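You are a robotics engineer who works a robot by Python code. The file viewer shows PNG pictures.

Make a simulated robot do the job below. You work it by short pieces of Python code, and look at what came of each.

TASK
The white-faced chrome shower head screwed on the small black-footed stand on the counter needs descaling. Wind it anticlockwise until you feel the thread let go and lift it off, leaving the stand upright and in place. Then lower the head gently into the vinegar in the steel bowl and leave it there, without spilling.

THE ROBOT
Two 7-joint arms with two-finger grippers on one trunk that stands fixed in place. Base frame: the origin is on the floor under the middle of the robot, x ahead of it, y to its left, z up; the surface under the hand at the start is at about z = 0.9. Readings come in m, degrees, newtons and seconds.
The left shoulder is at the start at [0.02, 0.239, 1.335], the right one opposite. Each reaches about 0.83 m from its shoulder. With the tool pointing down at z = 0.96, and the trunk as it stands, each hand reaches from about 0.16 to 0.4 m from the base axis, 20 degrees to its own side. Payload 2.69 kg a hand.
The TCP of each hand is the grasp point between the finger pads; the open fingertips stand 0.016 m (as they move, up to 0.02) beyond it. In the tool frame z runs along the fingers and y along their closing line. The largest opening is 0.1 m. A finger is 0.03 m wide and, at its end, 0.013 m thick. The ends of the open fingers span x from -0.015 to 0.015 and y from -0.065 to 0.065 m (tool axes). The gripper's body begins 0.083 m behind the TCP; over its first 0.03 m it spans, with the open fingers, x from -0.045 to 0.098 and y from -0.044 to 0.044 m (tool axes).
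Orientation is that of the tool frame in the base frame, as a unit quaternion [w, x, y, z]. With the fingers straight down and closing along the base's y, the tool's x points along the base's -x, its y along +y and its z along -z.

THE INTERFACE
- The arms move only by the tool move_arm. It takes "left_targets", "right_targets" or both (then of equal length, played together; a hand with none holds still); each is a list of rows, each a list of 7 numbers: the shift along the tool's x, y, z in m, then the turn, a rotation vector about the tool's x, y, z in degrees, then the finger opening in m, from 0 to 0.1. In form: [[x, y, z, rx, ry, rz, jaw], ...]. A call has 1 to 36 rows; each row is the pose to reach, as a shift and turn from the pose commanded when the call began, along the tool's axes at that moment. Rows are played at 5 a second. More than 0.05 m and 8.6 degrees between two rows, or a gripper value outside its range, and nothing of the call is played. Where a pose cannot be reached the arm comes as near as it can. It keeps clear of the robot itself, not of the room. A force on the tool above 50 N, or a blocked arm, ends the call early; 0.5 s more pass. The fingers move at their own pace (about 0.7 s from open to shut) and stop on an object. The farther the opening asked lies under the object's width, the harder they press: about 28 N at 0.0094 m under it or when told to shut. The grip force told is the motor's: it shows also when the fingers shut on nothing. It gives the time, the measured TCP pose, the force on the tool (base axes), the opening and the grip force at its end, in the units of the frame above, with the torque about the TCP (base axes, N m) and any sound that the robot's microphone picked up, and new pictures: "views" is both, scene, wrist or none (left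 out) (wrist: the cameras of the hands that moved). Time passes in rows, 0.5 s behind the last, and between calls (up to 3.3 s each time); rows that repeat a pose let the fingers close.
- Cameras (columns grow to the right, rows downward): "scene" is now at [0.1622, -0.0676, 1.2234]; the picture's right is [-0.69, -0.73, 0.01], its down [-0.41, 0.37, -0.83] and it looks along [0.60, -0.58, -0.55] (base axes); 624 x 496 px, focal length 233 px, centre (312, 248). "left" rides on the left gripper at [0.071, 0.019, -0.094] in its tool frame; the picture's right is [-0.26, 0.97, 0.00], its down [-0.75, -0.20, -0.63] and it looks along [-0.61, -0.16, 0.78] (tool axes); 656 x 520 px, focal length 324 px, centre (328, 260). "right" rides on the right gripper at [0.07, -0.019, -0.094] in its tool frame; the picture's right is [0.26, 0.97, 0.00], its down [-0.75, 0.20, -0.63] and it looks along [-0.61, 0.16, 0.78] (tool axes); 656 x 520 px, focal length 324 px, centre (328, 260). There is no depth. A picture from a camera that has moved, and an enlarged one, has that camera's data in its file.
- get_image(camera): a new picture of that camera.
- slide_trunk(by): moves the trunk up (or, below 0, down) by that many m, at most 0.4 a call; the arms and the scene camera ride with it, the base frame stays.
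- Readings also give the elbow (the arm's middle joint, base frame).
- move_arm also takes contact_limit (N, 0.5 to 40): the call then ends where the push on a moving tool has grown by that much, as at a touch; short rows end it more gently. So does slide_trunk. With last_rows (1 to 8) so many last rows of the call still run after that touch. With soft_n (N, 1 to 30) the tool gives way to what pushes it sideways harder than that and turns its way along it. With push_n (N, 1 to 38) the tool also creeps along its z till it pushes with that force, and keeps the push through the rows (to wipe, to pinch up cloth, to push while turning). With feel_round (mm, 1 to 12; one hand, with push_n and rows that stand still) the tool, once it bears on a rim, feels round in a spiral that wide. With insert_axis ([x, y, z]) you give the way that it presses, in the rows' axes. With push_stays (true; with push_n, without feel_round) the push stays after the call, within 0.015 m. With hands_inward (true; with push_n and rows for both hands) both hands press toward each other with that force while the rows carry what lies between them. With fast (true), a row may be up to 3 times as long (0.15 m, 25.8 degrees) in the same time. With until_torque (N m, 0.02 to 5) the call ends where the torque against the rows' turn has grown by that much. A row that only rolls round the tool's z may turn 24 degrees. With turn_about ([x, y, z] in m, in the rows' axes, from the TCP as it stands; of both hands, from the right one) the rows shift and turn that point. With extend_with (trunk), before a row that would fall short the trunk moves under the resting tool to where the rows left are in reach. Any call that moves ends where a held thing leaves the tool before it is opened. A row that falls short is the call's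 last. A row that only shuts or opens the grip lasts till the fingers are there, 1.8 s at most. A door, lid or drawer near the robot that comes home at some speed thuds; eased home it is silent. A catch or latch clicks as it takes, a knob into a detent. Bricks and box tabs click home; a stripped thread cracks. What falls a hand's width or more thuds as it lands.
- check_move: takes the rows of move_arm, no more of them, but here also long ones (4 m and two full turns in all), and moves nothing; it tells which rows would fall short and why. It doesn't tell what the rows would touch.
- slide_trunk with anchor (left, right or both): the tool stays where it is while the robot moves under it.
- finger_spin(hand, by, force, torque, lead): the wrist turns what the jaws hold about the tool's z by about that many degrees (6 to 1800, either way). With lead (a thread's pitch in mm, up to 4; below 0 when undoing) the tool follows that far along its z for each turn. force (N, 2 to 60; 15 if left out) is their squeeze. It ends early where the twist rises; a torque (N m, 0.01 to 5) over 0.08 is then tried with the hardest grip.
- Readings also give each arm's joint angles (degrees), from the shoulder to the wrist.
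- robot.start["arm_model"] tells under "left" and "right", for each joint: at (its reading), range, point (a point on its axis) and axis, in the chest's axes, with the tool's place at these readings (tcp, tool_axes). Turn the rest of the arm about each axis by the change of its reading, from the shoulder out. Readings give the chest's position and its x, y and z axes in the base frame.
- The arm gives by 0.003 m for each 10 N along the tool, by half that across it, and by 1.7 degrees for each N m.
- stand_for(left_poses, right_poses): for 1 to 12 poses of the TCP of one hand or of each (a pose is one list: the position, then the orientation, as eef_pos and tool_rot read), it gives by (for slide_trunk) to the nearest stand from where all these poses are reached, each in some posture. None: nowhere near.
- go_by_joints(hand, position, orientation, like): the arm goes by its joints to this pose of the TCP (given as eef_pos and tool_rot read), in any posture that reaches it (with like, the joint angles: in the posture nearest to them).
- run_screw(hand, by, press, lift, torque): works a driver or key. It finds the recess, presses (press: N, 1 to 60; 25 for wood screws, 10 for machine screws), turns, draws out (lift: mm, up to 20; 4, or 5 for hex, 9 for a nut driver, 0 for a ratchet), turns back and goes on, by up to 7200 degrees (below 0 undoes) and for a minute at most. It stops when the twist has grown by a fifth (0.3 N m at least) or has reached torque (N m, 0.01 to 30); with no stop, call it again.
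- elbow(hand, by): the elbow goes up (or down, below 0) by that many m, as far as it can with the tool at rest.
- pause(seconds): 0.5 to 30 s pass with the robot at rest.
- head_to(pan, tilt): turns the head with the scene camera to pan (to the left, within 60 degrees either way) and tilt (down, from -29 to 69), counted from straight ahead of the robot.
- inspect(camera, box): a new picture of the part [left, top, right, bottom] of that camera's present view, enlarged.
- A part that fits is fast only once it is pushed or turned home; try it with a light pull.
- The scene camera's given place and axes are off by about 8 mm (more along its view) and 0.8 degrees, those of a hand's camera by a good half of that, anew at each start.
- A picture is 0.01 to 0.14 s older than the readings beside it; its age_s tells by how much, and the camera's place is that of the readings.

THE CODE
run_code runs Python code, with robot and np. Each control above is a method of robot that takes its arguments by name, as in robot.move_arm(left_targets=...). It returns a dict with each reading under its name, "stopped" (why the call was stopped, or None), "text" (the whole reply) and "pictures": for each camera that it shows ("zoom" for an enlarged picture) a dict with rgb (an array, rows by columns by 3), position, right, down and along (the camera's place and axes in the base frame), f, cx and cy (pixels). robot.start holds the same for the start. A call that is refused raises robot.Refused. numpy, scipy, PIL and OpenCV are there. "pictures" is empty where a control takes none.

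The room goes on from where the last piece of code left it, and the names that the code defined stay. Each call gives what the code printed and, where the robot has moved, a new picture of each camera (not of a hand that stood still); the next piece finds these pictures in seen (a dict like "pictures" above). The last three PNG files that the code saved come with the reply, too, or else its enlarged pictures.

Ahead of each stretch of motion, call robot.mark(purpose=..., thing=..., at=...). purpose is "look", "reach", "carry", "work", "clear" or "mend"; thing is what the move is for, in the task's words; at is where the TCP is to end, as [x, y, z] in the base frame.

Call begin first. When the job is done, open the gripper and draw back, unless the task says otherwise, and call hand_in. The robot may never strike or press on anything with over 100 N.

Request:
begin()

```text
The code runs in /workdir/runs/start0.
t: 0.0
left_eef_pos: [0.4224, -0.0799, 1.2143]
left_tool_rot: [-0.001, 0.0, 1.0, 0.0]
left_wrist_force: [-0.3, -0.3, 1.0]
left_moment: [0.0, 0.0, 0.02]
left_gripper_width: 0.1001
left_finger_force: 0.0
left_joint angles: [133.4, -9.7, 53.1, 82.9, -35.8, -63.5, 63.9]
left_elbow: [0.2593, 0.1582, 1.5357]
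right_eef_pos: [0.3661, -0.4697, 1.261]
right_tool_rot: [0.0, 0.0, 1.0, 0.002]
right_wrist_force: [0.2, -0.5, -0.1]
right_moment: [-0.02, -0.02, -0.01]
right_gripper_width: 0.1001
right_finger_force: 0.1
right_joint angles: [164.3, 13.1, -32.8, 106.6, -1.7, -52.5, -33.9]
right_elbow: [0.1295, -0.3285, 1.6324]
trunk travel left (down, up): [-0.561, 0.129]
chest position: [0.0224, 0.001, 1.3349]
chest axes: [[0.9999, 0.0003, -0.0173], [-0.0003, 1.0, 0.0001], [0.0173, -0.0001, 0.9999]]
head pan, tilt: [-43.5, 32.7]
at 0 s; pictures: scene, right, left
```

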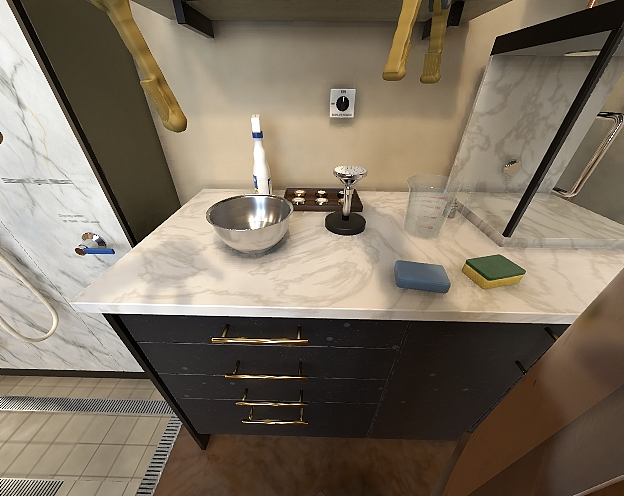

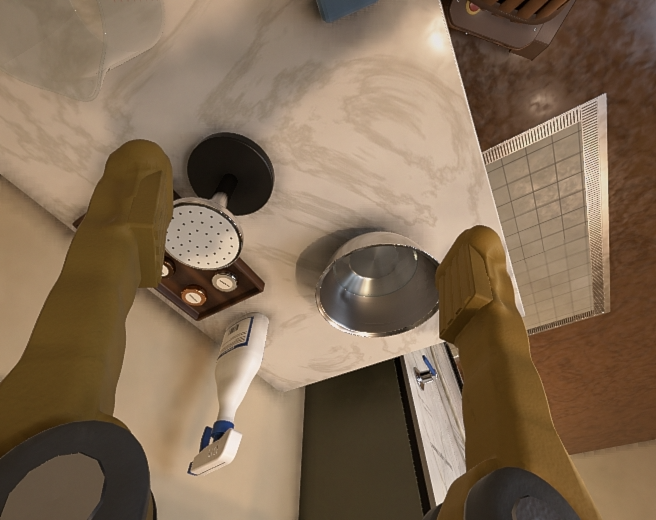

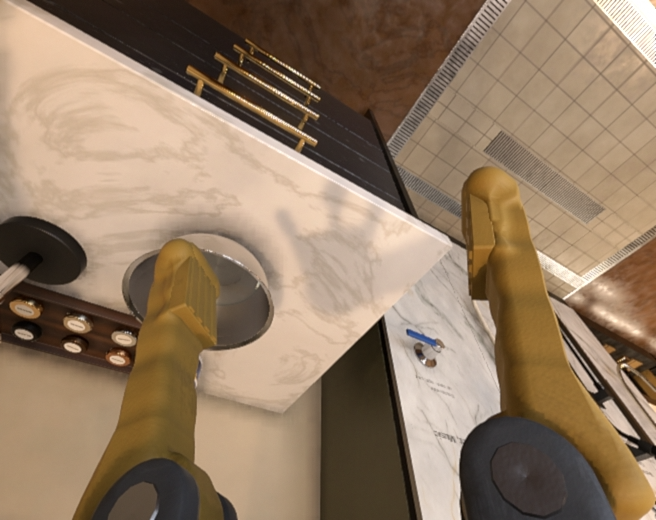

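```python
print(robot.start.keys())
for k,v in robot.start.items():
    if k not in('pictures','text'): print(k,v)
for c,p in robot.start['pictures'].items():
    print(c,{k:v for k,v in p.items() if k!='rgb'})
z1=robot.inspect(camera='scene',box=[300,150,400,250])
z2=robot.inspect(camera='right',box=[140,115,310,285])
z3=robot.inspect(camera='scene',box=[195,170,305,270])
```

```text
dict_keys(['stopped', 'text', 't', 'left_eef_pos', 'left_tool_rot', 'left_wrist_force', 'left_moment', 'left_gripper_width', 'left_finger_force', 'left_joint angles', 'left_elbow', 'right_eef_pos', 'right_tool_rot', 'right_wrist_force', 'right_moment', 'right_gripper_width', 'right_finger_force', 'right_joint angles', 'right_elbow', 'trunk travel left (down, up)', 'chest position', 'chest axes', 'head pan, tilt', 'pictures', 'arm_model'])
stopped None
t 0.0
left_eef_pos [0.4224, -0.0799, 1.2143]
left_tool_rot [-0.001, 0.0, 1.0, 0.0]
left_wrist_force [-0.3, -0.3, 1.0]
left_moment [0.0, 0.0, 0.02]
left_gripper_width 0.1001
left_finger_force 0.0
left_joint angles [133.4, -9.7, 53.1, 82.9, -35.8, -63.5, 63.9]
left_elbow [0.2593, 0.1582, 1.5357]
right_eef_pos [0.3661, -0.4697, 1.261]
right_tool_rot [0.0, 0.0, 1.0, 0.002]
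right_wrist_force [0.2, -0.5, -0.1]
right_moment [-0.02, -0.02, -0.01]
right_gripper_width 0.1001
right_finger_force 0.1
right_joint angles [164.3, 13.1, -32.8, 106.6, -1.7, -52.5, -33.9]
right_elbow [0.1295, -0.3285, 1.6324]
trunk travel left (down, up) [-0.561, 0.129]
chest position [0.0224, 0.001, 1.3349]
chest axes [[0.9999, 0.0003, -0.0173], [-0.0003, 1.0, 0.0001], [0.0173, -0.0001, 0.9999]]
head pan, tilt [-43.5, 32.7]
arm_model {'left': {'at': [133.36, -9.68, 53.06, 82.92, -35.75, -63.47, 63.94], 'range': [[-66.0, 170.0], [-23.0, 147.0], [-147.0, 147.0], [2.0, 144.0], [-164.0, 164.0], [-115.0, 115.0], [-172.0, 172.0]], 'point': [[-0.003, 0.1699, 0.0004], [-0.003, 0.2389, 0.0004], [0.0651, 0.2226, 0.067], [0.2338, 0.1614, 0.207], [0.2922, 0.0829, 0.1878], [0.3748, -0.0796, 0.0998], [0.3767, -0.0795, 0.0448]], 'axis': [[0.0, -1.0, 0.0001], [-0.699, 0.0, 0.7151], [-0.7049, 0.1682, -0.689], [0.631, 0.5924, -0.501], [-0.4083, 0.8026, 0.4348], [-0.8975, -0.44, -0.0307], [-0.0332, -0.0019, 0.9994]], 'slides': [False, False, False, False, False, False, False], 'tcp': [0.3816, -0.0792, -0.1051], 'tool_axes': [[-0.9994, -0.0008, -0.0332], [-0.0009, 1.0, 0.0018], [0.0332, 0.0019, -0.9994]]}, 'right': {'at': [164.3, 13.13, -32.75, 106.57, -1.73, -52.51, -33.93], 'range': [[-66.0, 170.0], [-23.0, 147.0], [-147.0, 147.0], [2.0, 144.0], [-164.0, 164.0], [-115.0, 115.0], [-172.0, 172.0]], 'point': [[-0.003, -0.1697, 0.0004], [-0.003, -0.2387, 0.0004], [0.0209, -0.2607, 0.0915], [0.0998, -0.3275, 0.2943], [0.1781, -0.3803, 0.2623], [0.3156, -0.4694, 0.1434], [0.3175, -0.4692, 0.0884]], 'axis': [[0.0, -1.0, 0.0001], [0.9672, 0.0, -0.254], [0.2473, -0.227, 0.942], [0.5718, 0.8191, 0.0473], [0.6792, -0.4402, -0.5873], [-0.5576, -0.8298, -0.0228], [0.0347, 0.0041, -0.9994]], 'slides':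 [False, False, False, False, False, False, False], 'tcp': [0.3227, -0.4685, -0.0615], 'tool_axes': [[-0.9994, -0.0001, -0.0347], [-0.0003, 1.0, 0.0041], [0.0347, 0.0041, -0.9994]]}}
scene {'position': array([ 0.1622, -0.0676,  1.2234]), 'right': array([-0.6881, -0.7255,  0.0118]), 'down': array([-0.4069,  0.3723, -0.8341]), 'along': array([ 0.6008, -0.5788, -0.5514]), 'f': 232.9, 'cx': 312.0, 'cy': 248.0, 'age_s': 0.035}
right {'position': array([ 0.2957, -0.4876,  1.3552]), 'right': array([-0.2571,  0.9664,  0.0026]), 'down': array([0.7504, 0.198 , 0.6306]), 'along': array([ 0.609 ,  0.164 , -0.7761]), 'f': 323.6, 'cx': 328.0, 'cy': 260.0, 'age_s': 0.017}
left {'position': array([ 0.3541, -0.0621,  1.3097]), 'right': array([0.2598, 0.9656, 0.002 ]), 'down': array([ 0.7515, -0.2034,  0.6275]), 'along': array([ 0.6065, -0.1615, -0.7786]), 'f': 323.6, 'cx': 328.0, 'cy': 260.0, 'age_s': 0.015}
at 0 s; pictures: 002_zoom.png, 003_zoom.png, 004_zoom.png
```

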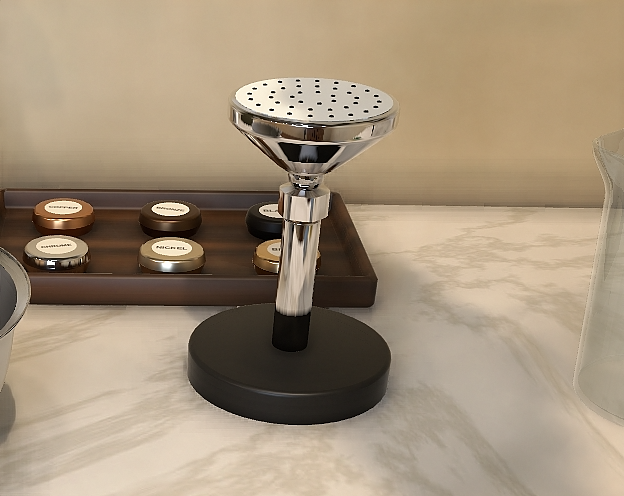

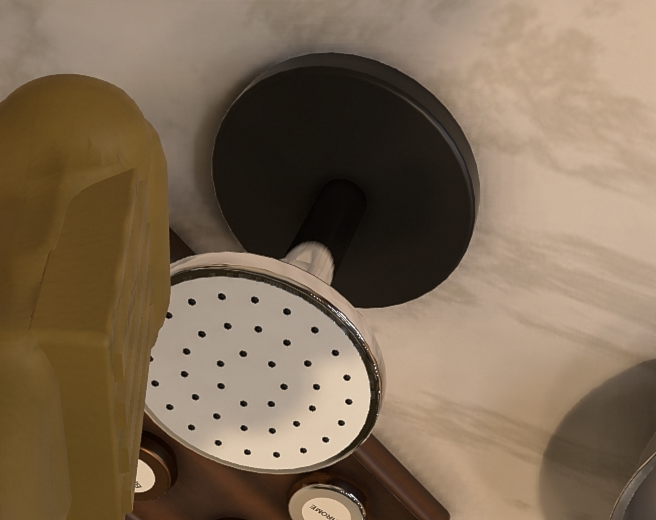

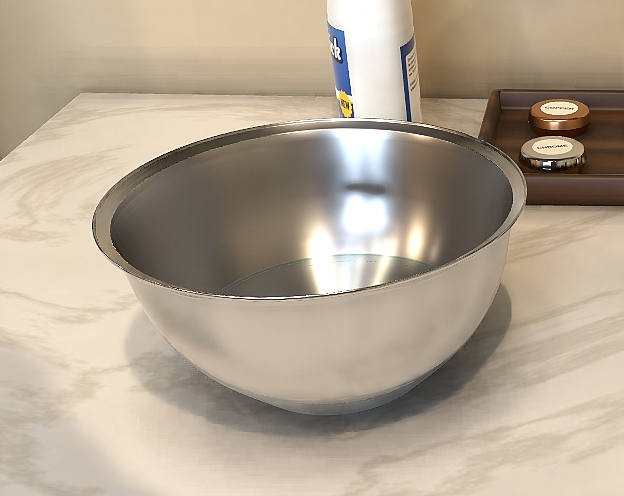

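```python
from scipy.spatial.transform import Rotation as Rot
from scipy.optimize import least_squares
from PIL import Image, ImageDraw
import cv2
np.set_printoptions(precision=4,suppress=True)
def ray(p,u,v):
    d=p['along']+p['right']*(u-p['cx'])/p['f']+p['down']*(v-p['cy'])/p['f']
    return np.array(p['position']),d/np.linalg.norm(d)
def proj(p,X):
    d=np.array(X)-p['position']
    z=d@p['along']
    return np.stack([p['cx']+p['f']*(d@p['right'])/z,p['cy']+p['f']*(d@p['down'])/z],-1)
def onz(p,u,v,z):
    o,d=ray(p,u,v); return o+d*(z-o[2])/d[2]
def tri(obs):
    A=np.zeros((3,3));b=np.zeros(3)
    rs=[ray(*o) for o in obs]
    for o,d in rs:
        M=np.eye(3)-np.outer(d,d);A+=M;b+=M@o
    X=np.linalg.solve(A,b)
    return X,[float(np.linalg.norm(np.cross(X-o,d))) for o,d in rs]
Z1=z1['pictures']['zoom'];Z2=z2['pictures']['zoom'];Z3=z3['pictures']['zoom']
for Z in (Z1,Z2,Z3): print({k:v for k,v in Z.items() if k!='rgb'})
Z4=robot.inspect(camera='right',box=[295,210,455,350])['pictures']['zoom']
Z5=robot.inspect(camera='left',box=[110,215,290,365])['pictures']['zoom']
Z6=robot.inspect(camera='left',box=[0,200,130,320])['pictures']['zoom']
print(tri([(Z1,314,100),(Z2,257,375)]))
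print(tri([(Z1,290,343),(Z2,342,202)]))
```

```text
{'position': array([ 0.1622, -0.0676,  1.2234]), 'right': array([-0.6881, -0.7255,  0.0118]), 'down': array([-0.4069,  0.3723, -0.8341]), 'along': array([ 0.6008, -0.5788, -0.5514]), 'f': 1155.0, 'cx': 123.5, 'cy': 486.1, 'age_s': 0.035}
{'position': array([ 0.2957, -0.4876,  1.3552]), 'right': array([-0.2571,  0.9664,  0.0026]), 'down': array([0.7504, 0.198 , 0.6306]), 'along': array([ 0.609 ,  0.164 , -0.7761]), 'f': 989.8, 'cx': 643.1, 'cy': 443.5, 'age_s': 0.017}
{'position': array([ 0.1622, -0.0676,  1.2234]), 'right': array([-0.6881, -0.7255,  0.0118]), 'down': array([-0.4069,  0.3723, -0.8341]), 'along': array([ 0.6008, -0.5788, -0.5514]), 'f': 1155.0, 'cx': 619.5, 'cy': 386.9, 'age_s': 0.035}
(array([ 0.5383, -0.5689,  1.0573]), [0.0034173039343162416, 0.0034173039343165282])
(array([ 0.5382, -0.5706,  0.9151]), [0.004015388518103991, 0.004015388518104087])
at 0 s; pictures: 005_zoom.png, 006_zoom.png, 007_zoom.png
```

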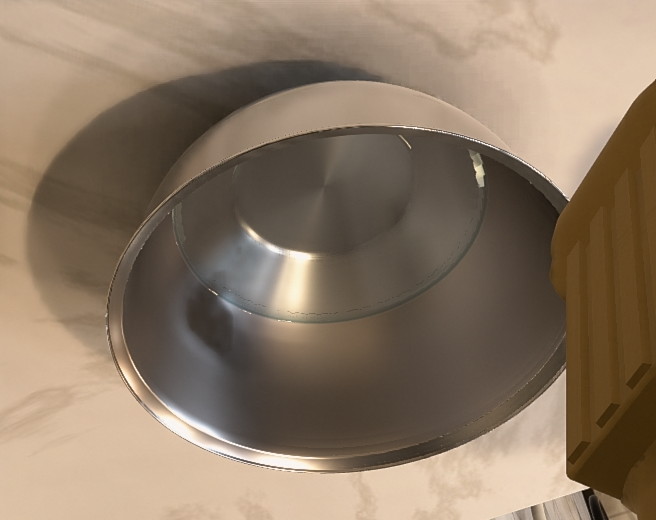

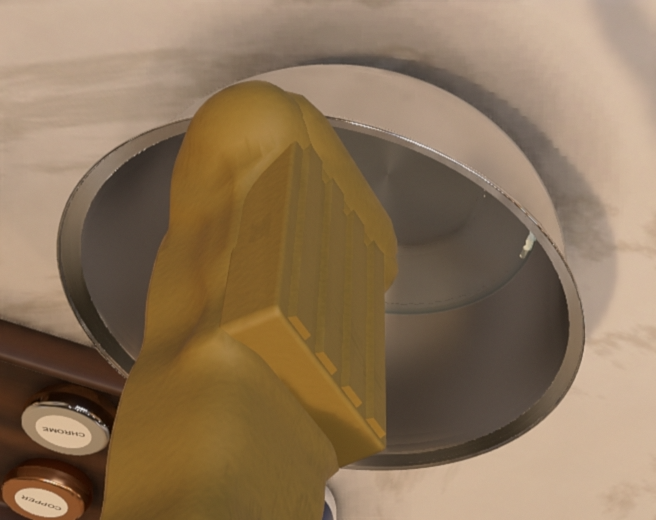

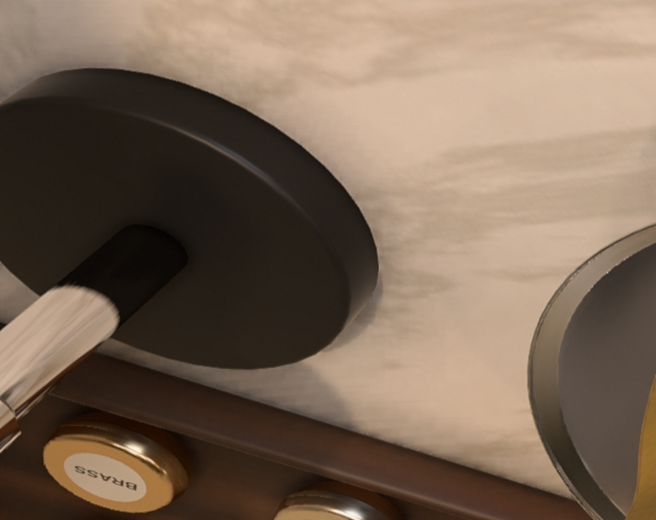

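```python
def fitcircle(obs,x0):
    def res(x):
        out=[]
        for p,pts in obs:
            t=np.linspace(0,2*np.pi,1441)
            C=proj(p,np.stack([x[0]+x[3]*np.cos(t),x[1]+x[3]*np.sin(t),x[2]+0*t],1))
            for u,v in pts:
                P=onz(p,u,v,x[2]); s=np.sign(np.hypot(P[0]-x[0],P[1]-x[1])-x[3])
                d=np.hypot(C[:,0]-u,C[:,1]-v); i=min(d.argmin(),1439)
                T=C[i+1]-C[i];T/=np.linalg.norm(T)
                w=np.array([u,v])-C[i]
                out.append(s*abs(T[0]*w[1]-T[1]*w[0])/p['f']*500)
        return np.array(out)
    r=least_squares(res,x0,diff_step=1e-4)
    return r.x,np.sqrt((r.fun**2).mean())
bowl=[(Z3,[(92,225),(527,190),(340,118),(270,299),(150,160),(460,135),(130,272),(450,262)]),
      (Z4,[(106,320),(370,124),(325,473),(160,203),(500,148),(160,420),(500,424),(250,147)]),
      (Z5,[(57,245),(584,320),(400,469),(150,128),(400,138),(520,200),(520,432),(100,350)])]
print('bowl',fitcircle(bowl,[0.6,-0.33,0.98,0.1]), fitcircle(bowl[1:],[0.6,-0.33,0.98,0.1]))
print('stem base',tri([(Z1,290,343),(Z2,342,202),(Z6,150,250)]),tri([(Z2,342,202),(Z6,150,250)]))
foot=[(Z1,[(188,345),(391,358),(290,395),(230,312),(340,313),(215,378),(360,385)]),
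      (Z2,[(213,160),(473,210),(380,308),(330,66),(420,105),(250,85),(450,275)]),
      (Z6,[(350,290),(240,369),(60,97),(200,135),(300,200),(320,347)])]
print('foot',fitcircle(foot,[0.54,-0.57,0.915,0.05]),fitcircle(foot[1:],[0.54,-0.57,0.915,0.05]))
head=[(Z1,[(230,100),(399,105),(314,77),(314,125),(260,118),(370,121)]),(Z2,[(382,395),(285,474),(220,267),(320,297),(180,440),(360,445)])]
print('head',fitcircle(head,[0.54,-0.57,1.057,0.04]))
print('tray tokens',tri([(Z2,328,512),(Z1,57,246),(Z5,65,435)]))
print('bowl centre bottom', onz(Z4,326,186,0.90), onz(Z4,236,190,0.90),onz(Z4,412,170,0.90),onz(Z4,310,256,0.90))
for z in (0.92,0.925,0.93,0.935,0.94):
    P=np.array([onz(Z4,u,v,z) for u,v in [(173,215),(215,293),(310,323),(420,293),(487,200)]])
    A=np.c_[2*P[:,:2],np.ones(len(P))];s=np.linalg.lstsq(A,(P[:,:2]**2).sum(1),rcond=None)[0]
    print(z,s[:2],np.sqrt(s[2]+s[0]**2+s[1]**2))
# profile of the stand from scene view
ax=np.array([0.5383,-0.5695])
def prof(p,u,v,ax):
    o,d=ray(p,u,v); n=np.r_[ax-o[:2],0];n/=np.linalg.norm(n)
    X=o+d*((np.r_[ax,0]-o)@n)/(d@n); return np.array([np.cross(n,X-np.r_[ax,X[2]])[2],X[2]])
for name,a,b in [('rim top',(230,100),(399,105)),('rim bot',(230,117),(397,122)),('cone bot',(287,172),(326,173)),('ball',(289,181),(323,182)),('nut top',(279,190),(331,193)),('nut bot',(278,213),(328,216)),('stem',(283,225),(320,226)),('stem low',(276,308),(311,310)),('stem base',(272,342),(308,344)),('foot top',(188,345),(391,358)),('foot bot',(187,372),(387,384))]:
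    A=prof(Z1,*a,ax);B=prof(Z1,*b,ax);print(name,'w',abs(A[0]-B[0]).round(4),'mid',(A+B)/2)
```

```text
bowl (array([ 0.6261, -0.3162,  0.9985,  0.1011]), np.float64(2.1201169889649605)) (array([ 0.6243, -0.3162,  1.0012,  0.101 ]), np.float64(1.4987456673912405))
stem base (array([ 0.5352, -0.5698,  0.9201]), [0.005840448952161859, 0.0036518006659446785, 0.00396351793176978]) (array([ 0.532 , -0.5707,  0.9232]), [0.001988728458468871, 0.0019887284584688574])
foot (array([ 0.5329, -0.5706,  0.918 ,  0.0611]), np.float64(2.9573424907023003)) (array([ 0.5307, -0.5706,  0.9202,  0.0613]), np.float64(1.7554764752803182))
head (array([ 0.5364, -0.5701,  1.0577,  0.046 ]), np.float64(1.6954955867904524))
tray tokens (array([ 0.7411, -0.5641,  0.9213]), [0.004255183212311133, 0.004806207058582912, 0.005374661682374164])
bowl centre bottom [ 0.6316 -0.3099  0.9   ] [ 0.6452 -0.3516  0.9   ] [ 0.6116 -0.2731  0.9   ] [ 0.6773 -0.3018  0.9   ]
0.92 [ 0.632  -0.3109] 0.07416832633424843
0.925 [ 0.6281 -0.3129] 0.07331620861441922
0.93 [ 0.6243 -0.3149] 0.07246409089458712
0.935 [ 0.6204 -0.3169] 0.07161197317475165
0.94 [ 0.6166 -0.319 ] 0.0707598554549174
rim top w 0.0881 mid [0.0033 1.0577]
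rim bot w 0.0877 mid [0.0029 1.0489]
cone bot w 0.021 mid [0.0034 1.0202]
ball w 0.0184 mid [0.0031 1.0152]
nut top w 0.0284 mid [0.0032 1.0096]
nut bot w 0.0276 mid [0.003  0.9965]
stem w 0.0205 mid [0.0032 0.9901]
stem low w 0.0202 mid [0.0029 0.9394]
stem base w 0.0212 mid [0.003  0.9174]
foot top w 0.1202 mid [0.0035 0.9118]
foot bot w 0.12 mid [0.0034 0.8939]
at 0 s; pictures: none, as the robot has not moved
```

```python
F1=robot.inspect(camera='right',box=[60,125,250,315])['pictures']['zoom']
F2=robot.inspect(camera='right',box=[400,210,560,370])['pictures']['zoom']
F3=robot.inspect(camera='scene',box=[365,0,475,100])['pictures']['zoom']
def quat(R):
    q=Rot.from_matrix(R).as_quat(); return [float(q[3]),float(q[0]),float(q[1]),float(q[2])]
def mat(q): return Rot.from_quat([q[1],q[2],q[3],q[0]]).as_matrix()
R0=np.array([[-1,0,0],[0,1,0],[0,0,-1.]])
def Rz(a): return Rot.from_euler('z',a,degrees=True).as_matrix()
for yaw in (0,-30,-60,30):
    q=quat(Rz(yaw)@R0)
    print(yaw,robot.stand_for(right_poses=[[0.533,-0.571,1.053]+q])['text'])
    print(yaw,robot.stand_for(right_poses=[[0.533,-0.571,1.053]+q,[0.533,-0.571,1.10]+q,[0.625,-0.316,1.09]+q,[0.625,-0.316,0.955]+q])['text'])
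print(robot.stand_for(left_poses=[[0.50,-0.53,0.935]+quat(R0)])['text'])
zz=np.array([0.535,-0.845,-0.2]);zz/=np.linalg.norm(zz);yy=np.cross(zz,[0,0,1]);yy/=np.linalg.norm(yy);xx=np.cross(yy,zz)
print(robot.stand_for(left_poses=[[0.533,-0.571,0.96]+quat(np.c_[xx,yy,zz])])['text'])
```

```text
0 by: None
0 by: None
-30 by: None
-30 by: None
-60 by: None
-60 by: None
30 by: None
30 by: None
by: None
by: None
at 0 s; pictures: scene, 008_zoom.png, 009_zoom.png, 010_zoom.png
```

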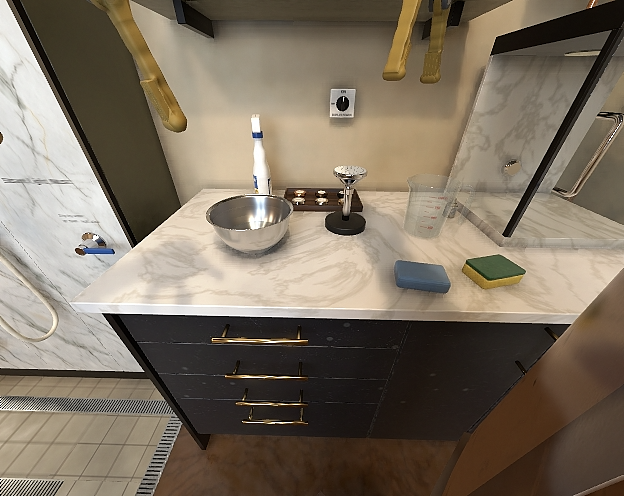

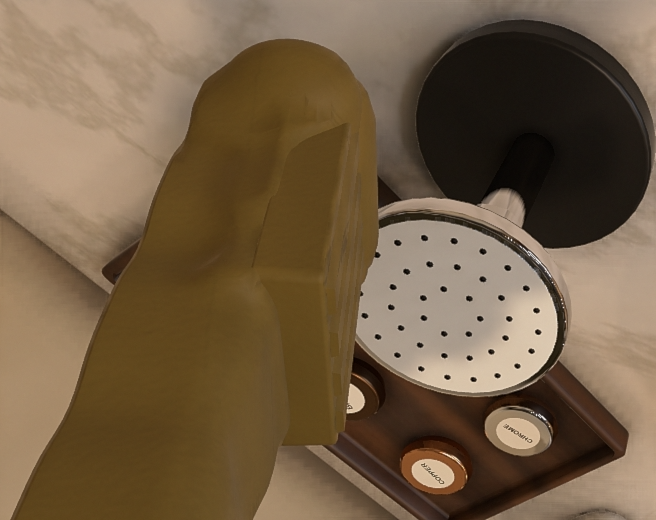

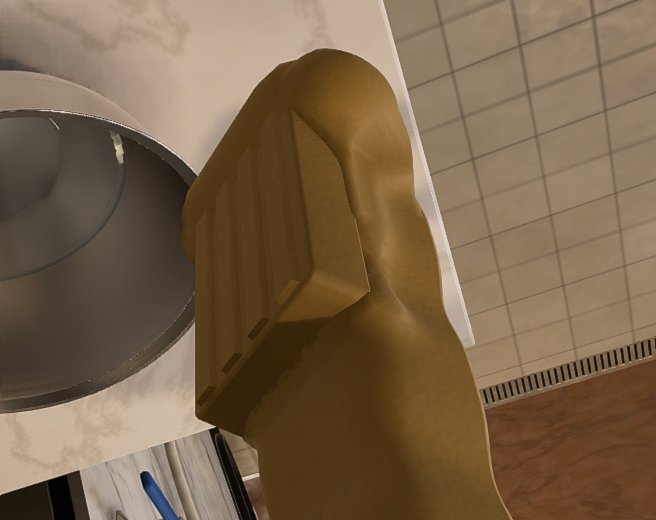

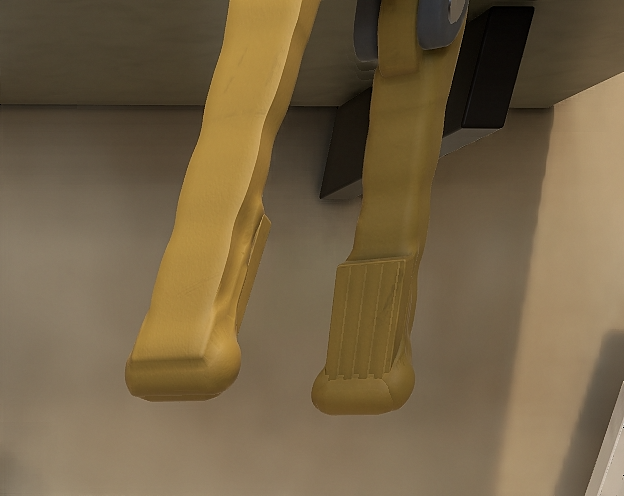

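```python
st=robot.start
def row(p0,R0_,p,R,jaw):
    return [float(v) for v in np.r_[R0_.T@(np.array(p)-np.array(p0)),Rot.from_matrix(R0_.T@R).as_rotvec(degrees=True),jaw]]
pR=np.array(st['right_eef_pos']);RR=mat(st['right_tool_rot'])
for yaw in (0,-45):
    print(robot.check_move(right_targets=[row(pR,RR,[0.533,-0.571,1.053],Rz(yaw)@R0,0.1)])['text'])
print(robot.check_move(right_targets=[row(pR,RR,[0.625,-0.316,0.96],R0,0.1)])['text'])
sh=np.array([0.02,-0.239])
u=np.array([0.533,-0.571])-sh;print(np.linalg.norm(u));u/=np.linalg.norm(u)
for d in (0.45,0.5,0.53,0.55,0.57,0.58,0.59,0.6):
    print(d,robot.stand_for(right_poses=[list(map(float,sh+u*d))+[1.053]+quat(Rz(-30)@R0)])['text'])
```

```text
every row is in reach
every row is in reach
right hand would fall short: row 1 (row 1: the arm is stretched; short by 0.01 m and 0.0 degrees; the last pose is in reach with the trunk moved by -0.05 m; with extend_with the robot looks for a place from which the rows are in reach)
0.6110589169630044
0.45 by: 0.0
0.5 by: -0.1
0.53 by: 0.0
0.55 by: 0.0
0.57 by: 0.0
0.58 by: 0.0
0.59 by: -0.1
0.6 by: None
at 0 s; pictures: scene
```

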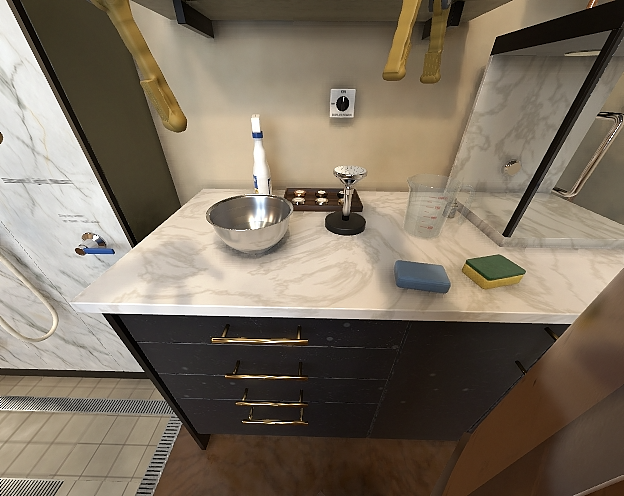

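```python
S=st['pictures']['scene'];RP=st['pictures']['right'];LP=st['pictures']['left']
a=onz(S,204,189,0.896);b=onz(S,405,192,0.896);print('back edge',a,b)
print('front edge',onz(S,72,304,0.896),onz(S,570,315,0.896))
t=(b-a)/np.linalg.norm(b-a);n=np.cross(t,[0,0,1.]);print(n)
def onwall(u,v,off=0):
    o,d=ray(S,u,v);return o+d*((a+n*off-o)@n)/(d@n)
print('shelf back',onwall(215,20),onwall(330,21),onwall(470,21))
zs=onwall(330,21)[2]
for u_ in (150,330,480):
    P=onz(S,u_,0,zs);print('shelf seen to',P,(P-a)@n)
print('head from wall',(np.array([0.533,-0.571,1])-a)@n,'bowl from wall',(np.array([0.625,-0.316,1])-a)@n)
print('bottle top',tri([(S,255,117),(RP,215,455)]),'bottle base',onz(RP,245,330,0.9))
print('jug',onz(S,422,230,0.896))
# pads: mirror triangulation in the tool frame
def tooldir(p,u,v):
    o,d=ray(p,u,v);return RR.T@(o-pR),RR.T@d
def mir(pl,pr):
    o1,d1=tooldir(F1,*pl);o2,d2=tooldir(F2,*pr);M=np.diag([1,-1,1.]);o1=M@o1;d1=M@d1
    A=np.zeros((3,3));b=np.zeros(3)
    for o,d in((o1,d1),(o2,d2)):
        Q=np.eye(3)-np.outer(d,d);A+=Q;b+=Q@o
    return np.linalg.solve(A,b)
for xx in (0.009,0.011,0.013):
  for nm,p,uv in(('Ltip',F1,(347,123)),('Rtip',F2,(291,110)),('Lrear',F1,(322,273)),('Rrear',F2,(313,270))):
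    o,d=tooldir(p,*uv);print(nm,o+d*(xx-o[0])/d[0],end=' | ')
  for nm,p,uv in(('Lrear2',F1,(337,443)),('Rrear2',F2,(197,415))):
    o,d=tooldir(p,*uv);print(nm,o+d*(-xx-o[0])/d[0],end=' | ')
  print()
```

```text
back edge [ 1.1314 -0.3866  0.896 ] [ 0.5631 -0.9738  0.896 ]
front edge [0.6815 0.0431 0.896 ] [ 0.045  -0.6041  0.896 ]
[-0.7186  0.6954  0.    ]
shelf back [ 1.0241 -0.4974  1.3979] [ 0.794  -0.7352  1.399 ] [ 0.5157 -1.0228  1.403 ]
shelf seen to [ 0.9708 -0.3192  1.399 ] 0.16228333157146277
shelf seen to [ 0.6724 -0.604   1.399 ] 0.17866052167341542
shelf seen to [ 0.4357 -0.8299  1.399 ] 0.19164733439345227
head from wall 0.30174849471651155 bowl from wall 0.4129674159840093
bottle top (array([ 0.8853, -0.5132,  1.157 ]), [0.005322342702575457, 0.005322342702575638]) bottle base [ 0.8909 -0.5168  0.9   ]
jug [ 0.3712 -0.7139  0.896 ]
Ltip [ 0.009  -0.0626  0.0155] | Rtip [0.009  0.0587 0.0137] | Lrear [ 0.009  -0.0529 -0.0164] | Rrear [ 0.009   0.0496 -0.0173] | Lrear2 [-0.009 -0.05  -0.023] | Rrear2 [-0.009   0.044  -0.0233] | 
Ltip [ 0.011  -0.0612  0.0119] | Rtip [0.011  0.0562 0.0102] | Lrear [ 0.011  -0.0518 -0.019 ] | Rrear [ 0.011   0.0474 -0.0198] | Lrear2 [-0.011  -0.0508 -0.0212] | Rrear2 [-0.011   0.0455 -0.0215] | 
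Ltip [ 0.013  -0.0597  0.0084] | Rtip [0.013  0.0537 0.0067] | Lrear [ 0.013  -0.0506 -0.0215] | Rrear [ 0.013   0.0452 -0.0223] | Lrear2 [-0.013  -0.0516 -0.0194] | Rrear2 [-0.013   0.0471 -0.0197] |
at 0 s; pictures: none, as the robot has not moved
```

```python
def show(r):
    print({k:r[k] for k in r if k.startswith('right') or k in('t','stopped','chest position') or 'sound' in k})
def cur(r): return np.array(r['right_eef_pos']),mat(r['right_tool_rot'])
def ss(s): return s*s*(3-2*s)
def bez(P,s):
    P=[np.array(p,float) for p in P]
    while len(P)>1: P=[a*(1-s)+b*s for a,b in zip(P[:-1],P[1:])]
    return P[0]
def path(r,ctrl,R1,n,jaw):
    p0,Ra=cur(r);rv=Rot.from_matrix(Ra.T@R1).as_rotvec()
    return [row(p0,Ra,bez([p0]+ctrl,ss(i/n)),Ra@Rot.from_rotvec(rv*ss(i/n)).as_matrix(),jaw) for i in range(1,n+1)]
hover=[0.533,-0.571,1.097]
robot.mark(purpose='reach',thing='shower head',at=hover)
r=robot.slide_trunk(by=-0.1);print(r['text'])
Rg=Rz(-54)@R0
rows=path(r,[[0.43,-0.51,1.11],hover],Rg,11,0.1)
c=robot.check_move(right_targets=rows)['text'];print(c)
if 'every row' in c:
    r=robot.move_arm(right_targets=rows);print(r['text'])
```

```text
t: 2.5
left_eef_pos: [0.4233, -0.0785, 1.1151]
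left_tool_rot: [-0.002, 0.0, 1.0, 0.001]
left_wrist_force: [0.7, 0.2, -0.1]
left_moment: [-0.01, -0.03, -0.04]
left_gripper_width: 0.1001
left_finger_force: 0.2
left_joint angles: [133.2, -9.7, 53.0, 82.7, -35.8, -63.6, 63.7]
left_elbow: [0.2602, 0.1647, 1.4376]
right_eef_pos: [0.3665, -0.4679, 1.1605]
right_tool_rot: [0.0, 0.0, 1.0, 0.003]
right_wrist_force: [0.2, 0.6, -0.3]
right_moment: [-0.02, 0.03, -0.02]
right_gripper_width: 0.1001
right_finger_force: 0.1
right_joint angles: [164.1, 13.3, -32.4, 106.5, -1.9, -52.5, -33.5]
right_elbow: [0.127, -0.3271, 1.5273]
trunk travel left (down, up): [-0.461, 0.229]
chest position: [0.0216, -0.0, 1.2339]
chest axes: [[0.9999, 0.0002, -0.0173], [-0.0002, 1.0, 0.0001], [0.0173, -0.0001, 0.9999]]
head pan, tilt: [-40.2, 32.7]
every row is in reach
t: 6.2
left_eef_pos: [0.4233, -0.0786, 1.1149]
left_tool_rot: [-0.002, 0.0, 1.0, 0.001]
left_wrist_force: [-0.7, 0.6, -0.9]
left_moment: [0.05, -0.01, 0.0]
left_gripper_width: 0.1001
left_finger_force: 0.0
left_joint angles: [133.2, -9.7, 53.0, 82.7, -35.8, -63.6, 63.8]
left_elbow: [0.2602, 0.1647, 1.4376]
right_eef_pos: [0.5305, -0.5705, 1.0968]
right_tool_rot: [-0.004, 0.455, 0.89, -0.001]
right_wrist_force: [-0.3, 0.2, 0.7]
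right_moment: [0.03, -0.05, -0.03]
right_gripper_width: 0.1001
right_finger_force: 0.1
right_joint angles: [120.6, 24.2, -31.7, 44.4, 17.0, -74.7, 13.4]
right_elbow: [0.2786, -0.3847, 1.3589]
right joints allow a turn about the tool's z of: [160.0, -200.0]
trunk travel left (down, up): [-0.461, 0.229]
chest position: [0.0218, -0.0001, 1.2339]
chest axes: [[0.9998, 0.0002, -0.0174], [-0.0002, 1.0, 0.0001], [0.0174, -0.0001, 0.9998]]
head pan, tilt: [-40.1, 32.7]
at 6 s; pictures: scene, right, left
```

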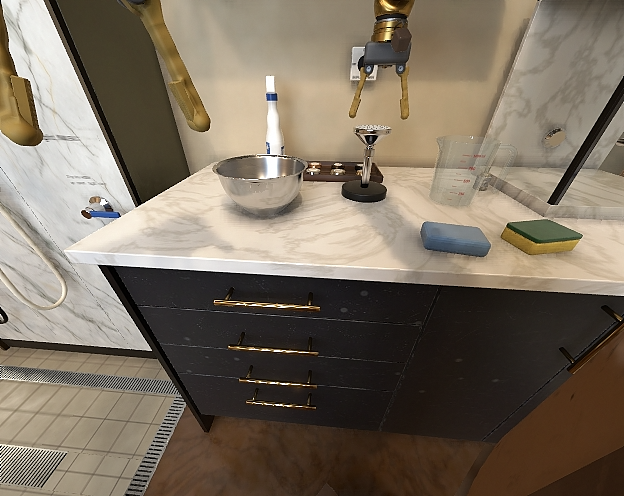

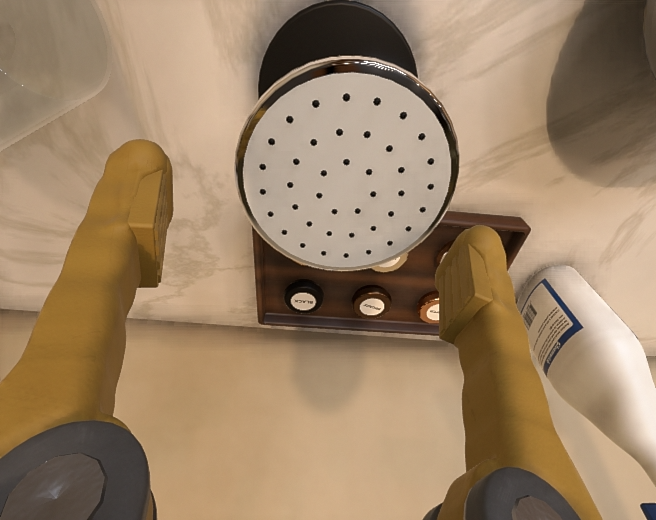

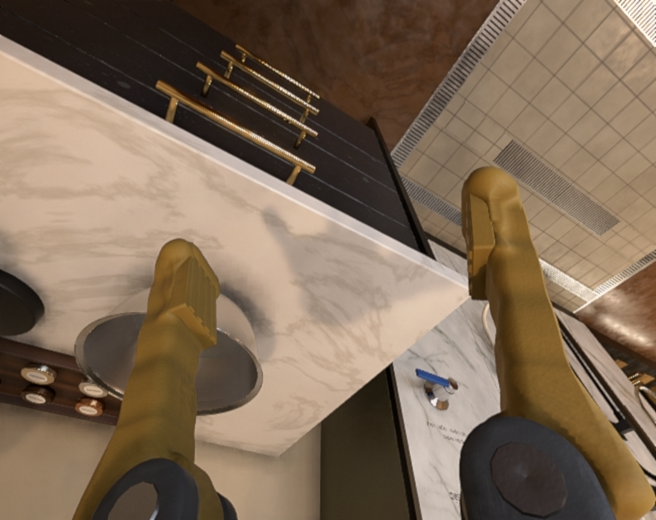

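```python
H=dict(seen)
A1=robot.inspect(camera='right',box=[205,45,495,275])['pictures']['zoom']
A2=robot.inspect(camera='scene',box=[325,70,435,157])['pictures']['zoom']
A3=robot.inspect(camera='scene',box=[315,120,420,205])['pictures']['zoom']
for Z in (A1,A2,A3): print({k:v for k,v in Z.items() if k!='rgb'})
def holes(p,thr=70,amin=25,amax=600):
    g=cv2.cvtColor(p['rgb'],cv2.COLOR_RGB2GRAY)
    n,l,s,c=cv2.connectedComponentsWithStats((g<thr).astype(np.uint8))
    return [c[i] for i in range(1,n) if amin<s[i,4]<amax and 0.5<s[i,2]/s[i,3]<2 and s[i,4]>0.6*s[i,2]*s[i,3]]
hs=holes(A1);print(len(hs))
for z in (1.055,1.058,1.061):
    P=np.array([onz(A1,u,v,z) for u,v in hs]);m=P.mean(0);print(m,np.sort(np.linalg.norm(P-m,axis=1)))
```

```text
{'position': array([ 0.4746, -0.5247,  1.1909]), 'right': array([ 0.6303,  0.7764, -0.0023]), 'down': array([ 0.607 , -0.4909,  0.6249]), 'along': array([ 0.484 , -0.3953, -0.7807]), 'f': 731.6, 'cx': 278.3, 'cy': 486.1, 'age_s': 0.038}
{'position': array([ 0.1646, -0.0633,  1.1237]), 'right': array([-0.6439, -0.765 ,  0.0111]), 'down': array([-0.4284,  0.3485, -0.8337]), 'along': array([ 0.6339, -0.5416, -0.5522]), 'f': 1321.0, 'cx': -73.7, 'cy': 1011.0, 'age_s': 0.022}
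{'position': array([ 0.1646, -0.0633,  1.1237]), 'right': array([-0.6439, -0.765 ,  0.0111]), 'down': array([-0.4284,  0.3485, -0.8337]), 'along': array([ 0.6339, -0.5416, -0.5522]), 'f': 1358.8, 'cx': -11.9, 'cy': 746.9, 'age_s': 0.022}
41
[ 0.5318 -0.5609  1.055 ] [0.0128 0.0128 0.0128 0.0128 0.0128 0.0128 0.0128 0.0256 0.0256 0.0256
 0.0256 0.0256 0.0256 0.0256 0.0256 0.0256 0.0256 0.0256 0.0256 0.0256
 0.0256 0.0384 0.0384 0.0384 0.0384 0.0384 0.0384 0.0384 0.0384 0.0384
 0.0384 0.0384 0.0384 0.0384 0.0384 0.0384 0.0384 0.0384 0.0384 0.0384
 0.0384]
[ 0.5305 -0.5601  1.058 ] [0.0125 0.0125 0.0125 0.0125 0.0125 0.0125 0.0125 0.025  0.025  0.025
 0.025  0.025  0.025  0.025  0.025  0.025  0.025  0.025  0.025  0.025
 0.0251 0.0375 0.0375 0.0375 0.0375 0.0375 0.0375 0.0375 0.0375 0.0375
 0.0375 0.0375 0.0375 0.0375 0.0376 0.0376 0.0376 0.0376 0.0376 0.0376
 0.0376]
[ 0.5292 -0.5593  1.061 ] [0.0122 0.0122 0.0122 0.0122 0.0122 0.0122 0.0122 0.0244 0.0244 0.0245
 0.0245 0.0245 0.0245 0.0245 0.0245 0.0245 0.0245 0.0245 0.0245 0.0245
 0.0245 0.0367 0.0367 0.0367 0.0367 0.0367 0.0367 0.0367 0.0367 0.0367
 0.0367 0.0367 0.0367 0.0367 0.0367 0.0367 0.0367 0.0367 0.0367 0.0367
 0.0367]
at 6 s; pictures: 038_zoom.png, 039_zoom.png, 040_zoom.png
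```

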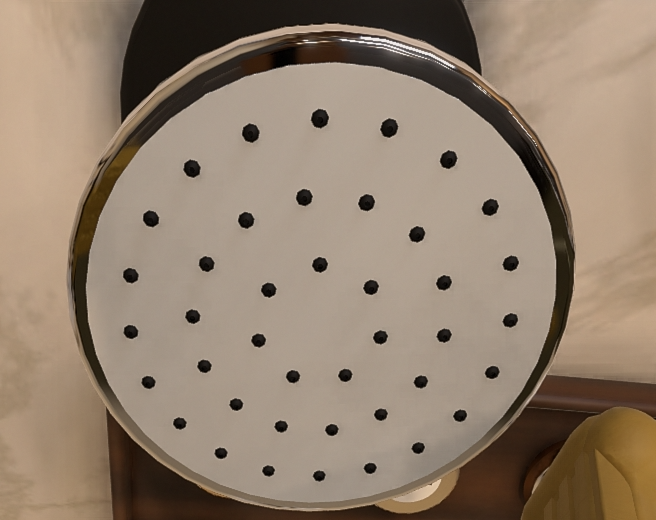

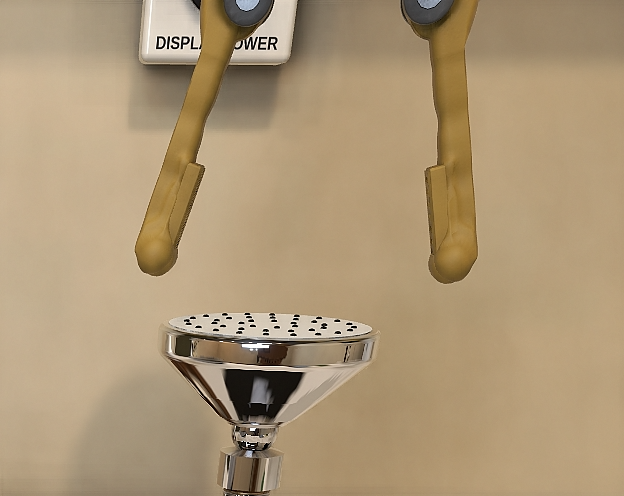

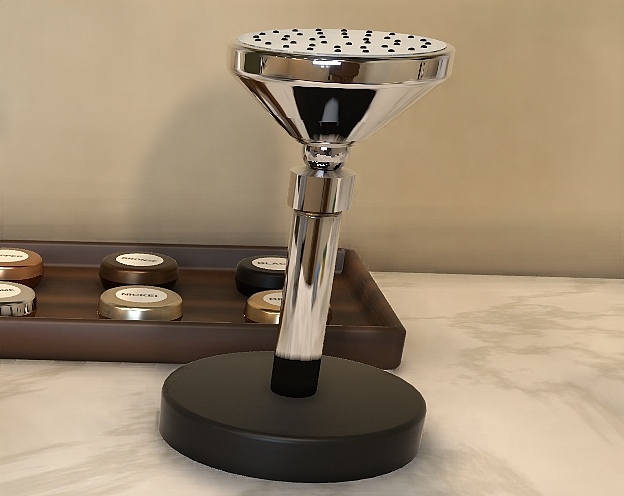

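```python
B1=robot.inspect(camera='right',box=[90,130,220,300])['pictures']['zoom']
B2=robot.inspect(camera='right',box=[410,220,540,350])['pictures']['zoom']
B3=robot.inspect(camera='scene',box=[332,50,436,133])['pictures']['zoom']
for Z in (B1,B2,B3): print(Z['rgb'].shape,{k:v for k,v in Z.items() if k in('f','cx','cy')})
```

```text
(520, 656, 3) {'f': 989.8, 'cx': 857.2, 'cy': 397.6}
(520, 656, 3) {'f': 1294.3, 'cx': -260.0, 'cy': 160.0}
(496, 624, 3) {'f': 1391.6, 'cx': -118.3, 'cy': 1183.2}
at 6 s; pictures: 041_zoom.png, 042_zoom.png, 043_zoom.png
```

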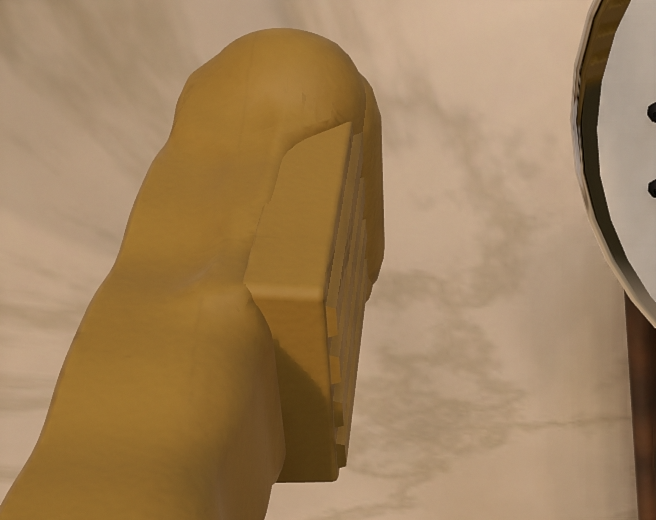

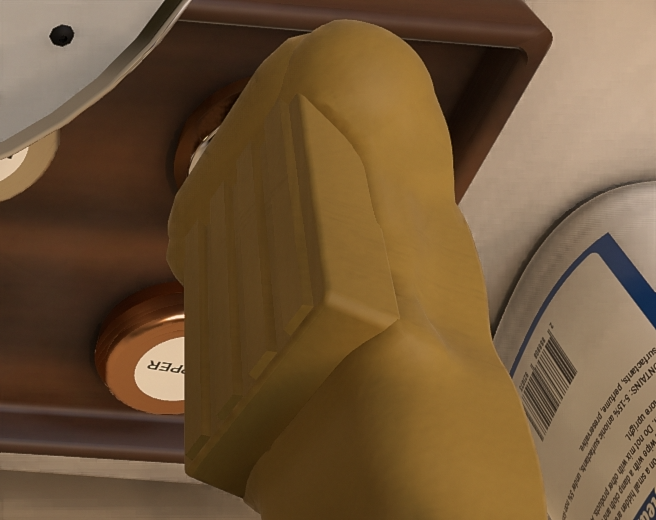

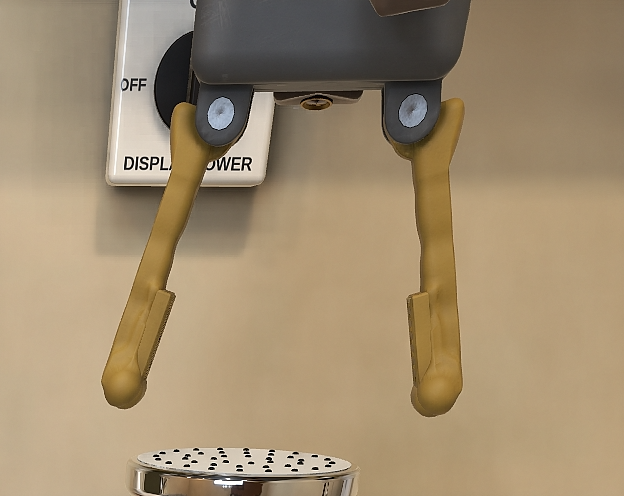

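```python
p1,R1=cur(r)
def corr(p,e):
    Rc=np.c_[p['right'],p['down'],p['along']];U,_,Vt=np.linalg.svd(Rc);Rc=U@Vt
    Rn=Rc@Rot.from_rotvec(e[3:]).as_matrix()
    q=dict(p);q['position']=p['position']+Rc@e[:3];q['right'],q['down'],q['along']=Rn.T;return q
hA1=np.array(hs)+0.5
P=np.array([onz(A1,u,v,1.058) for u,v in hA1]);pat=(P-P.mean(0))/0.0375
def det(p,box,thr,amin,amax):
    return np.array([c+0.5 for c in holes(p,thr,amin,amax) if box[0]<c[0]<box[2] and box[1]<c[1]<box[3]])
hZ2=det(Z2,(152,280,365,465),70,20,120);hZ1=det(Z1,(240,75,390,120),110,5,40);hA3=det(A3,(245,25,440,56),110,5,45)
print(len(hZ2),len(hZ1),len(hA3))
def match(p,h,c0,sc=0.034):
    best=None
    X=onz(p,*c0,1.063) if p is Z2 else None
    if X is None:
        o,d=ray(p,*c0);X=o+d*np.linalg.norm(np.array([0.533,-0.566,1.06])-o)
    for s in np.linspace(0.031,0.038,15):
        Q0=proj(p,X+pat*s)
        for du in range(-8,9):
            for dv in range(-8,9):
                D=np.linalg.norm(h[:,None]-(Q0+[du,dv])[None],axis=2);e=np.minimum(D.min(1),4).mean()
                if best is None or e<best[0]:best=(e,s,du,dv,D.argmin(1),D.min(1))
    print(best[:4]);k=best[5]<3;return h[k],best[4][k]
mZ2=match(Z2,hZ2,(252,380));mZ1=match(Z1,hZ1,(314,98));mA3=match(A3,hA3,(342,40))
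def tool(v): return p1+R1@np.array(v)
def res(x,verbose=False):
    eh,es=x[:6],x[6:12];C=x[12:15];s=x[15];px,y1,z1_,y2,z2_,dx,dy,dz=x[16:24];zb=x[24];T=x[25:].reshape(-1,3)
    o=[]
    def add(p,e,X,uv,sig): o.append(((proj(corr(p,e),X)-np.array(uv))/sig).ravel())
    add(A1,eh,C+pat*s,hA1,1.0)
    add(Z2,eh,C+pat[mZ2[1]]*s,mZ2[0],8)
    add(Z1,es,C+pat[mZ1[1]]*s,mZ1[0],8)
    add(A3,es,C+pat[mA3[1]]*s,mA3[0],3)
    for p,e,m in((Z2,eh,mZ2),(Z1,es,mZ1),(A3,es,mA3)):
        d=proj(corr(p,e),C+pat[m[1]]*s)-m[0];o.append(((d-d.mean(0))/0.7).ravel())
    add(B1,eh,tool([px,-y2,z2_]),(324,300),3);add(B2,eh,tool([px,y2,z2_]),(322,305),4)
    add(B1,eh,tool([-px,-y2,z2_]),(338,481),3);add(B2,eh,tool([-px,y2,z2_]),(187,474),4)
    add(B1,eh,tool([px,-y1,z1_]),(351,121),3);add(B2,eh,tool([px,y1,z1_]),(301,94),4)
    add(H['right'],eh,tool([dx,-dy,dz]),(55,495),2)
    add(B3,es,tool([px,y2,z2_]),(170,292),2);add(B3,es,tool([px,-y2,z2_]),(412,295),2)
    add(B3,es,tool([px,y1,z1_]),(139,378),3);add(B3,es,tool([px,-y1,z1_]),(419,381),3)
    add(B3,es,tool([dx,dy,dz]),(220.5,113.5),1);add(B3,es,tool([dx,-dy,dz]),(413,110),1)
    Bs=[C[0],C[1],zb]
    add(Z1,es,Bs,(290,342),4);add(Z2,eh,Bs,(342,202),4);add(A3,es,Bs,(294,390),3)
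    add(Z1,es,T[0],(171,208),3);add(H['right'],eh,T[0],(371,306),1.5)
    add(A3,es,T[0],(140,259),3)
    add(Z1,es,T[1],(63,207),3);add(F1,eh,T[1],(433,471),3);add(B2,eh,T[1],(183,372),8)
    add(Z1,es,T[2],(56,246),3);add(F1,eh,T[2],(519,434),3)
    o.append(np.array([T[0,2]-T[1,2],T[0,2]-T[2,2]])/0.0003)
    o.append(eh/np.r_[[0.004]*3,[0.007]*3]);o.append(es/np.r_[0.006,0.006,0.01,[0.012]*3])
    if verbose: print([round(float(np.sqrt((a**2).mean())),2) for a in o])
    return np.concatenate(o)
x0=np.r_[np.zeros(12),0.533,-0.566,1.062,0.034,0.012,0.058,0.009,0.0485,-0.021,0.02,0.035,-0.08,0.918,onz(Z1,171,208,0.92),onz(Z1,63,207,0.92),onz(Z1,56,246,0.92)]
sol=least_squares(res,x0,x_scale=0.001);x=sol.x;res(x,True)
sd=np.sqrt(np.diag(np.linalg.inv(sol.jac.T@sol.jac)))
eh,es,C=x[:6],x[6:12],x[12:15];ring=x[15]
print('eh',eh,sd[:6]);print('es',es);print('C',C,sd[12:15],'ring',x[15]);print('fingers',x[16:24],sd[16:24],'zb',x[24]);print('C in tool',R1.T@(C-p1))
A3c=corr(A3,es)
for name,a_,b_ in [('rim top',(227,46),(456,52)),('rim bot',(227,68),(451,73)),('cone bot',(303,142),(350,143)),('nut top',(290,172),(355,174)),('nut bot',(287,204),(350,206)),('stem',(293,217),(341,219)),('foot top',(162,388),(427,404)),('foot bot',(158,428),(419,442))]:
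    A=prof(A3c,*a_,C[:2]);B=prof(A3c,*b_,C[:2]);print(name,'w',abs(A[0]-B[0]).round(4),'mid',(A+B)/2)
```

```text
37 4 2
(np.float64(0.5224550760549243), np.float64(0.034999999999999996), -1, 1)
(np.float64(0.5239576613136531), np.float64(0.034), 0, 0)
(np.float64(0.37233170188275744), np.float64(0.034499999999999996), -2, -2)
[0.21, 0.17, 0.16, 0.6, 0.21, 0.21, 0.25, 0.57, 1.34, 0.44, 0.91, 0.96, 0.87, 0.09, 0.91, 0.57, 0.57, 0.46, 0.34, 0.13, 0.42, 0.48, 0.5, 0.43, 0.36, 0.24, 0.3, 0.69, 0.42, 0.12, 0.07, 0.02, 1.13, 0.69]
eh [ 0.0021  0.006   0.0086 -0.0014  0.0052  0.0011] [0.0002 0.0023 0.0028 0.0016 0.0014 0.0009]
es [-0.0044 -0.0057 -0.0088 -0.0022  0.0065  0.0065]
C [ 0.5346 -0.5607  1.0686] [0.0003 0.0003 0.0036] ring 0.03372819271724396
fingers [ 0.0099  0.0508  0.0006  0.0423 -0.0271  0.0126  0.032  -0.0793] [0.0002 0.0004 0.0036 0.0003 0.0036 0.001  0.0003 0.0036] zb 0.9265809564451511
C in tool [0.0053 0.0092 0.0282]
rim top w 0.0898 mid [-0.0003  1.0657]
rim bot w 0.0884 mid [-0.0005  1.0579]
cone bot w 0.0191 mid [-0.0001  1.0309]
nut top w 0.0267 mid [-0.0002  1.0191]
nut bot w 0.0262 mid [-0.0003  1.0063]
stem w 0.0201 mid [-0.0005  1.001 ]
foot top w 0.1195 mid [-0.0002  0.9231]
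foot bot w 0.1195 mid [0.0001 0.9044]
at 6 s; pictures: none, as the robot has not moved
```

```python
G=[0.5346,-0.5607,1.058]
robot.mark(purpose='reach',thing='shower head',at=G)
rows=path(r,[[G[0],G[1],1.09],[G[0],G[1],1.075],G],Rg,7,0.1)
c=robot.check_move(right_targets=rows)['text'];print(c)
r=robot.move_arm(right_targets=rows,contact_limit=6);show(r)
C1=robot.inspect(camera='scene',box=[322,85,426,168])['pictures']['zoom']
C2=robot.inspect(camera='right',box=[140,100,480,370])['pictures']['zoom']
C3=robot.inspect(camera='scene',box=[315,120,420,205])['pictures']['zoom']
```

```text
every row is in reach
{'stopped': None, 't': 8.5, 'right_eef_pos': [0.5346, -0.5616, 1.0591], 'right_tool_rot': [0.0, 0.454, 0.891, 0.002], 'right_wrist_force': [-0.1, 0.5, 0.6], 'right_moment': [0.0, -0.01, 0.0], 'right_gripper_width': 0.1001, 'right_finger_force': 0.0, 'right_joint angles': [118.4, 23.6, -30.0, 48.0, 18.0, -69.1, 13.3], 'right_elbow': [0.2871, -0.3796, 1.3512], "right joints allow a turn about the tool's z of": [160.0, -200.0], 'chest position': [0.0218, -0.0001, 1.2339]}
at 8 s; pictures: scene, right, 046_zoom.png, 047_zoom.png, 048_zoom.png
```

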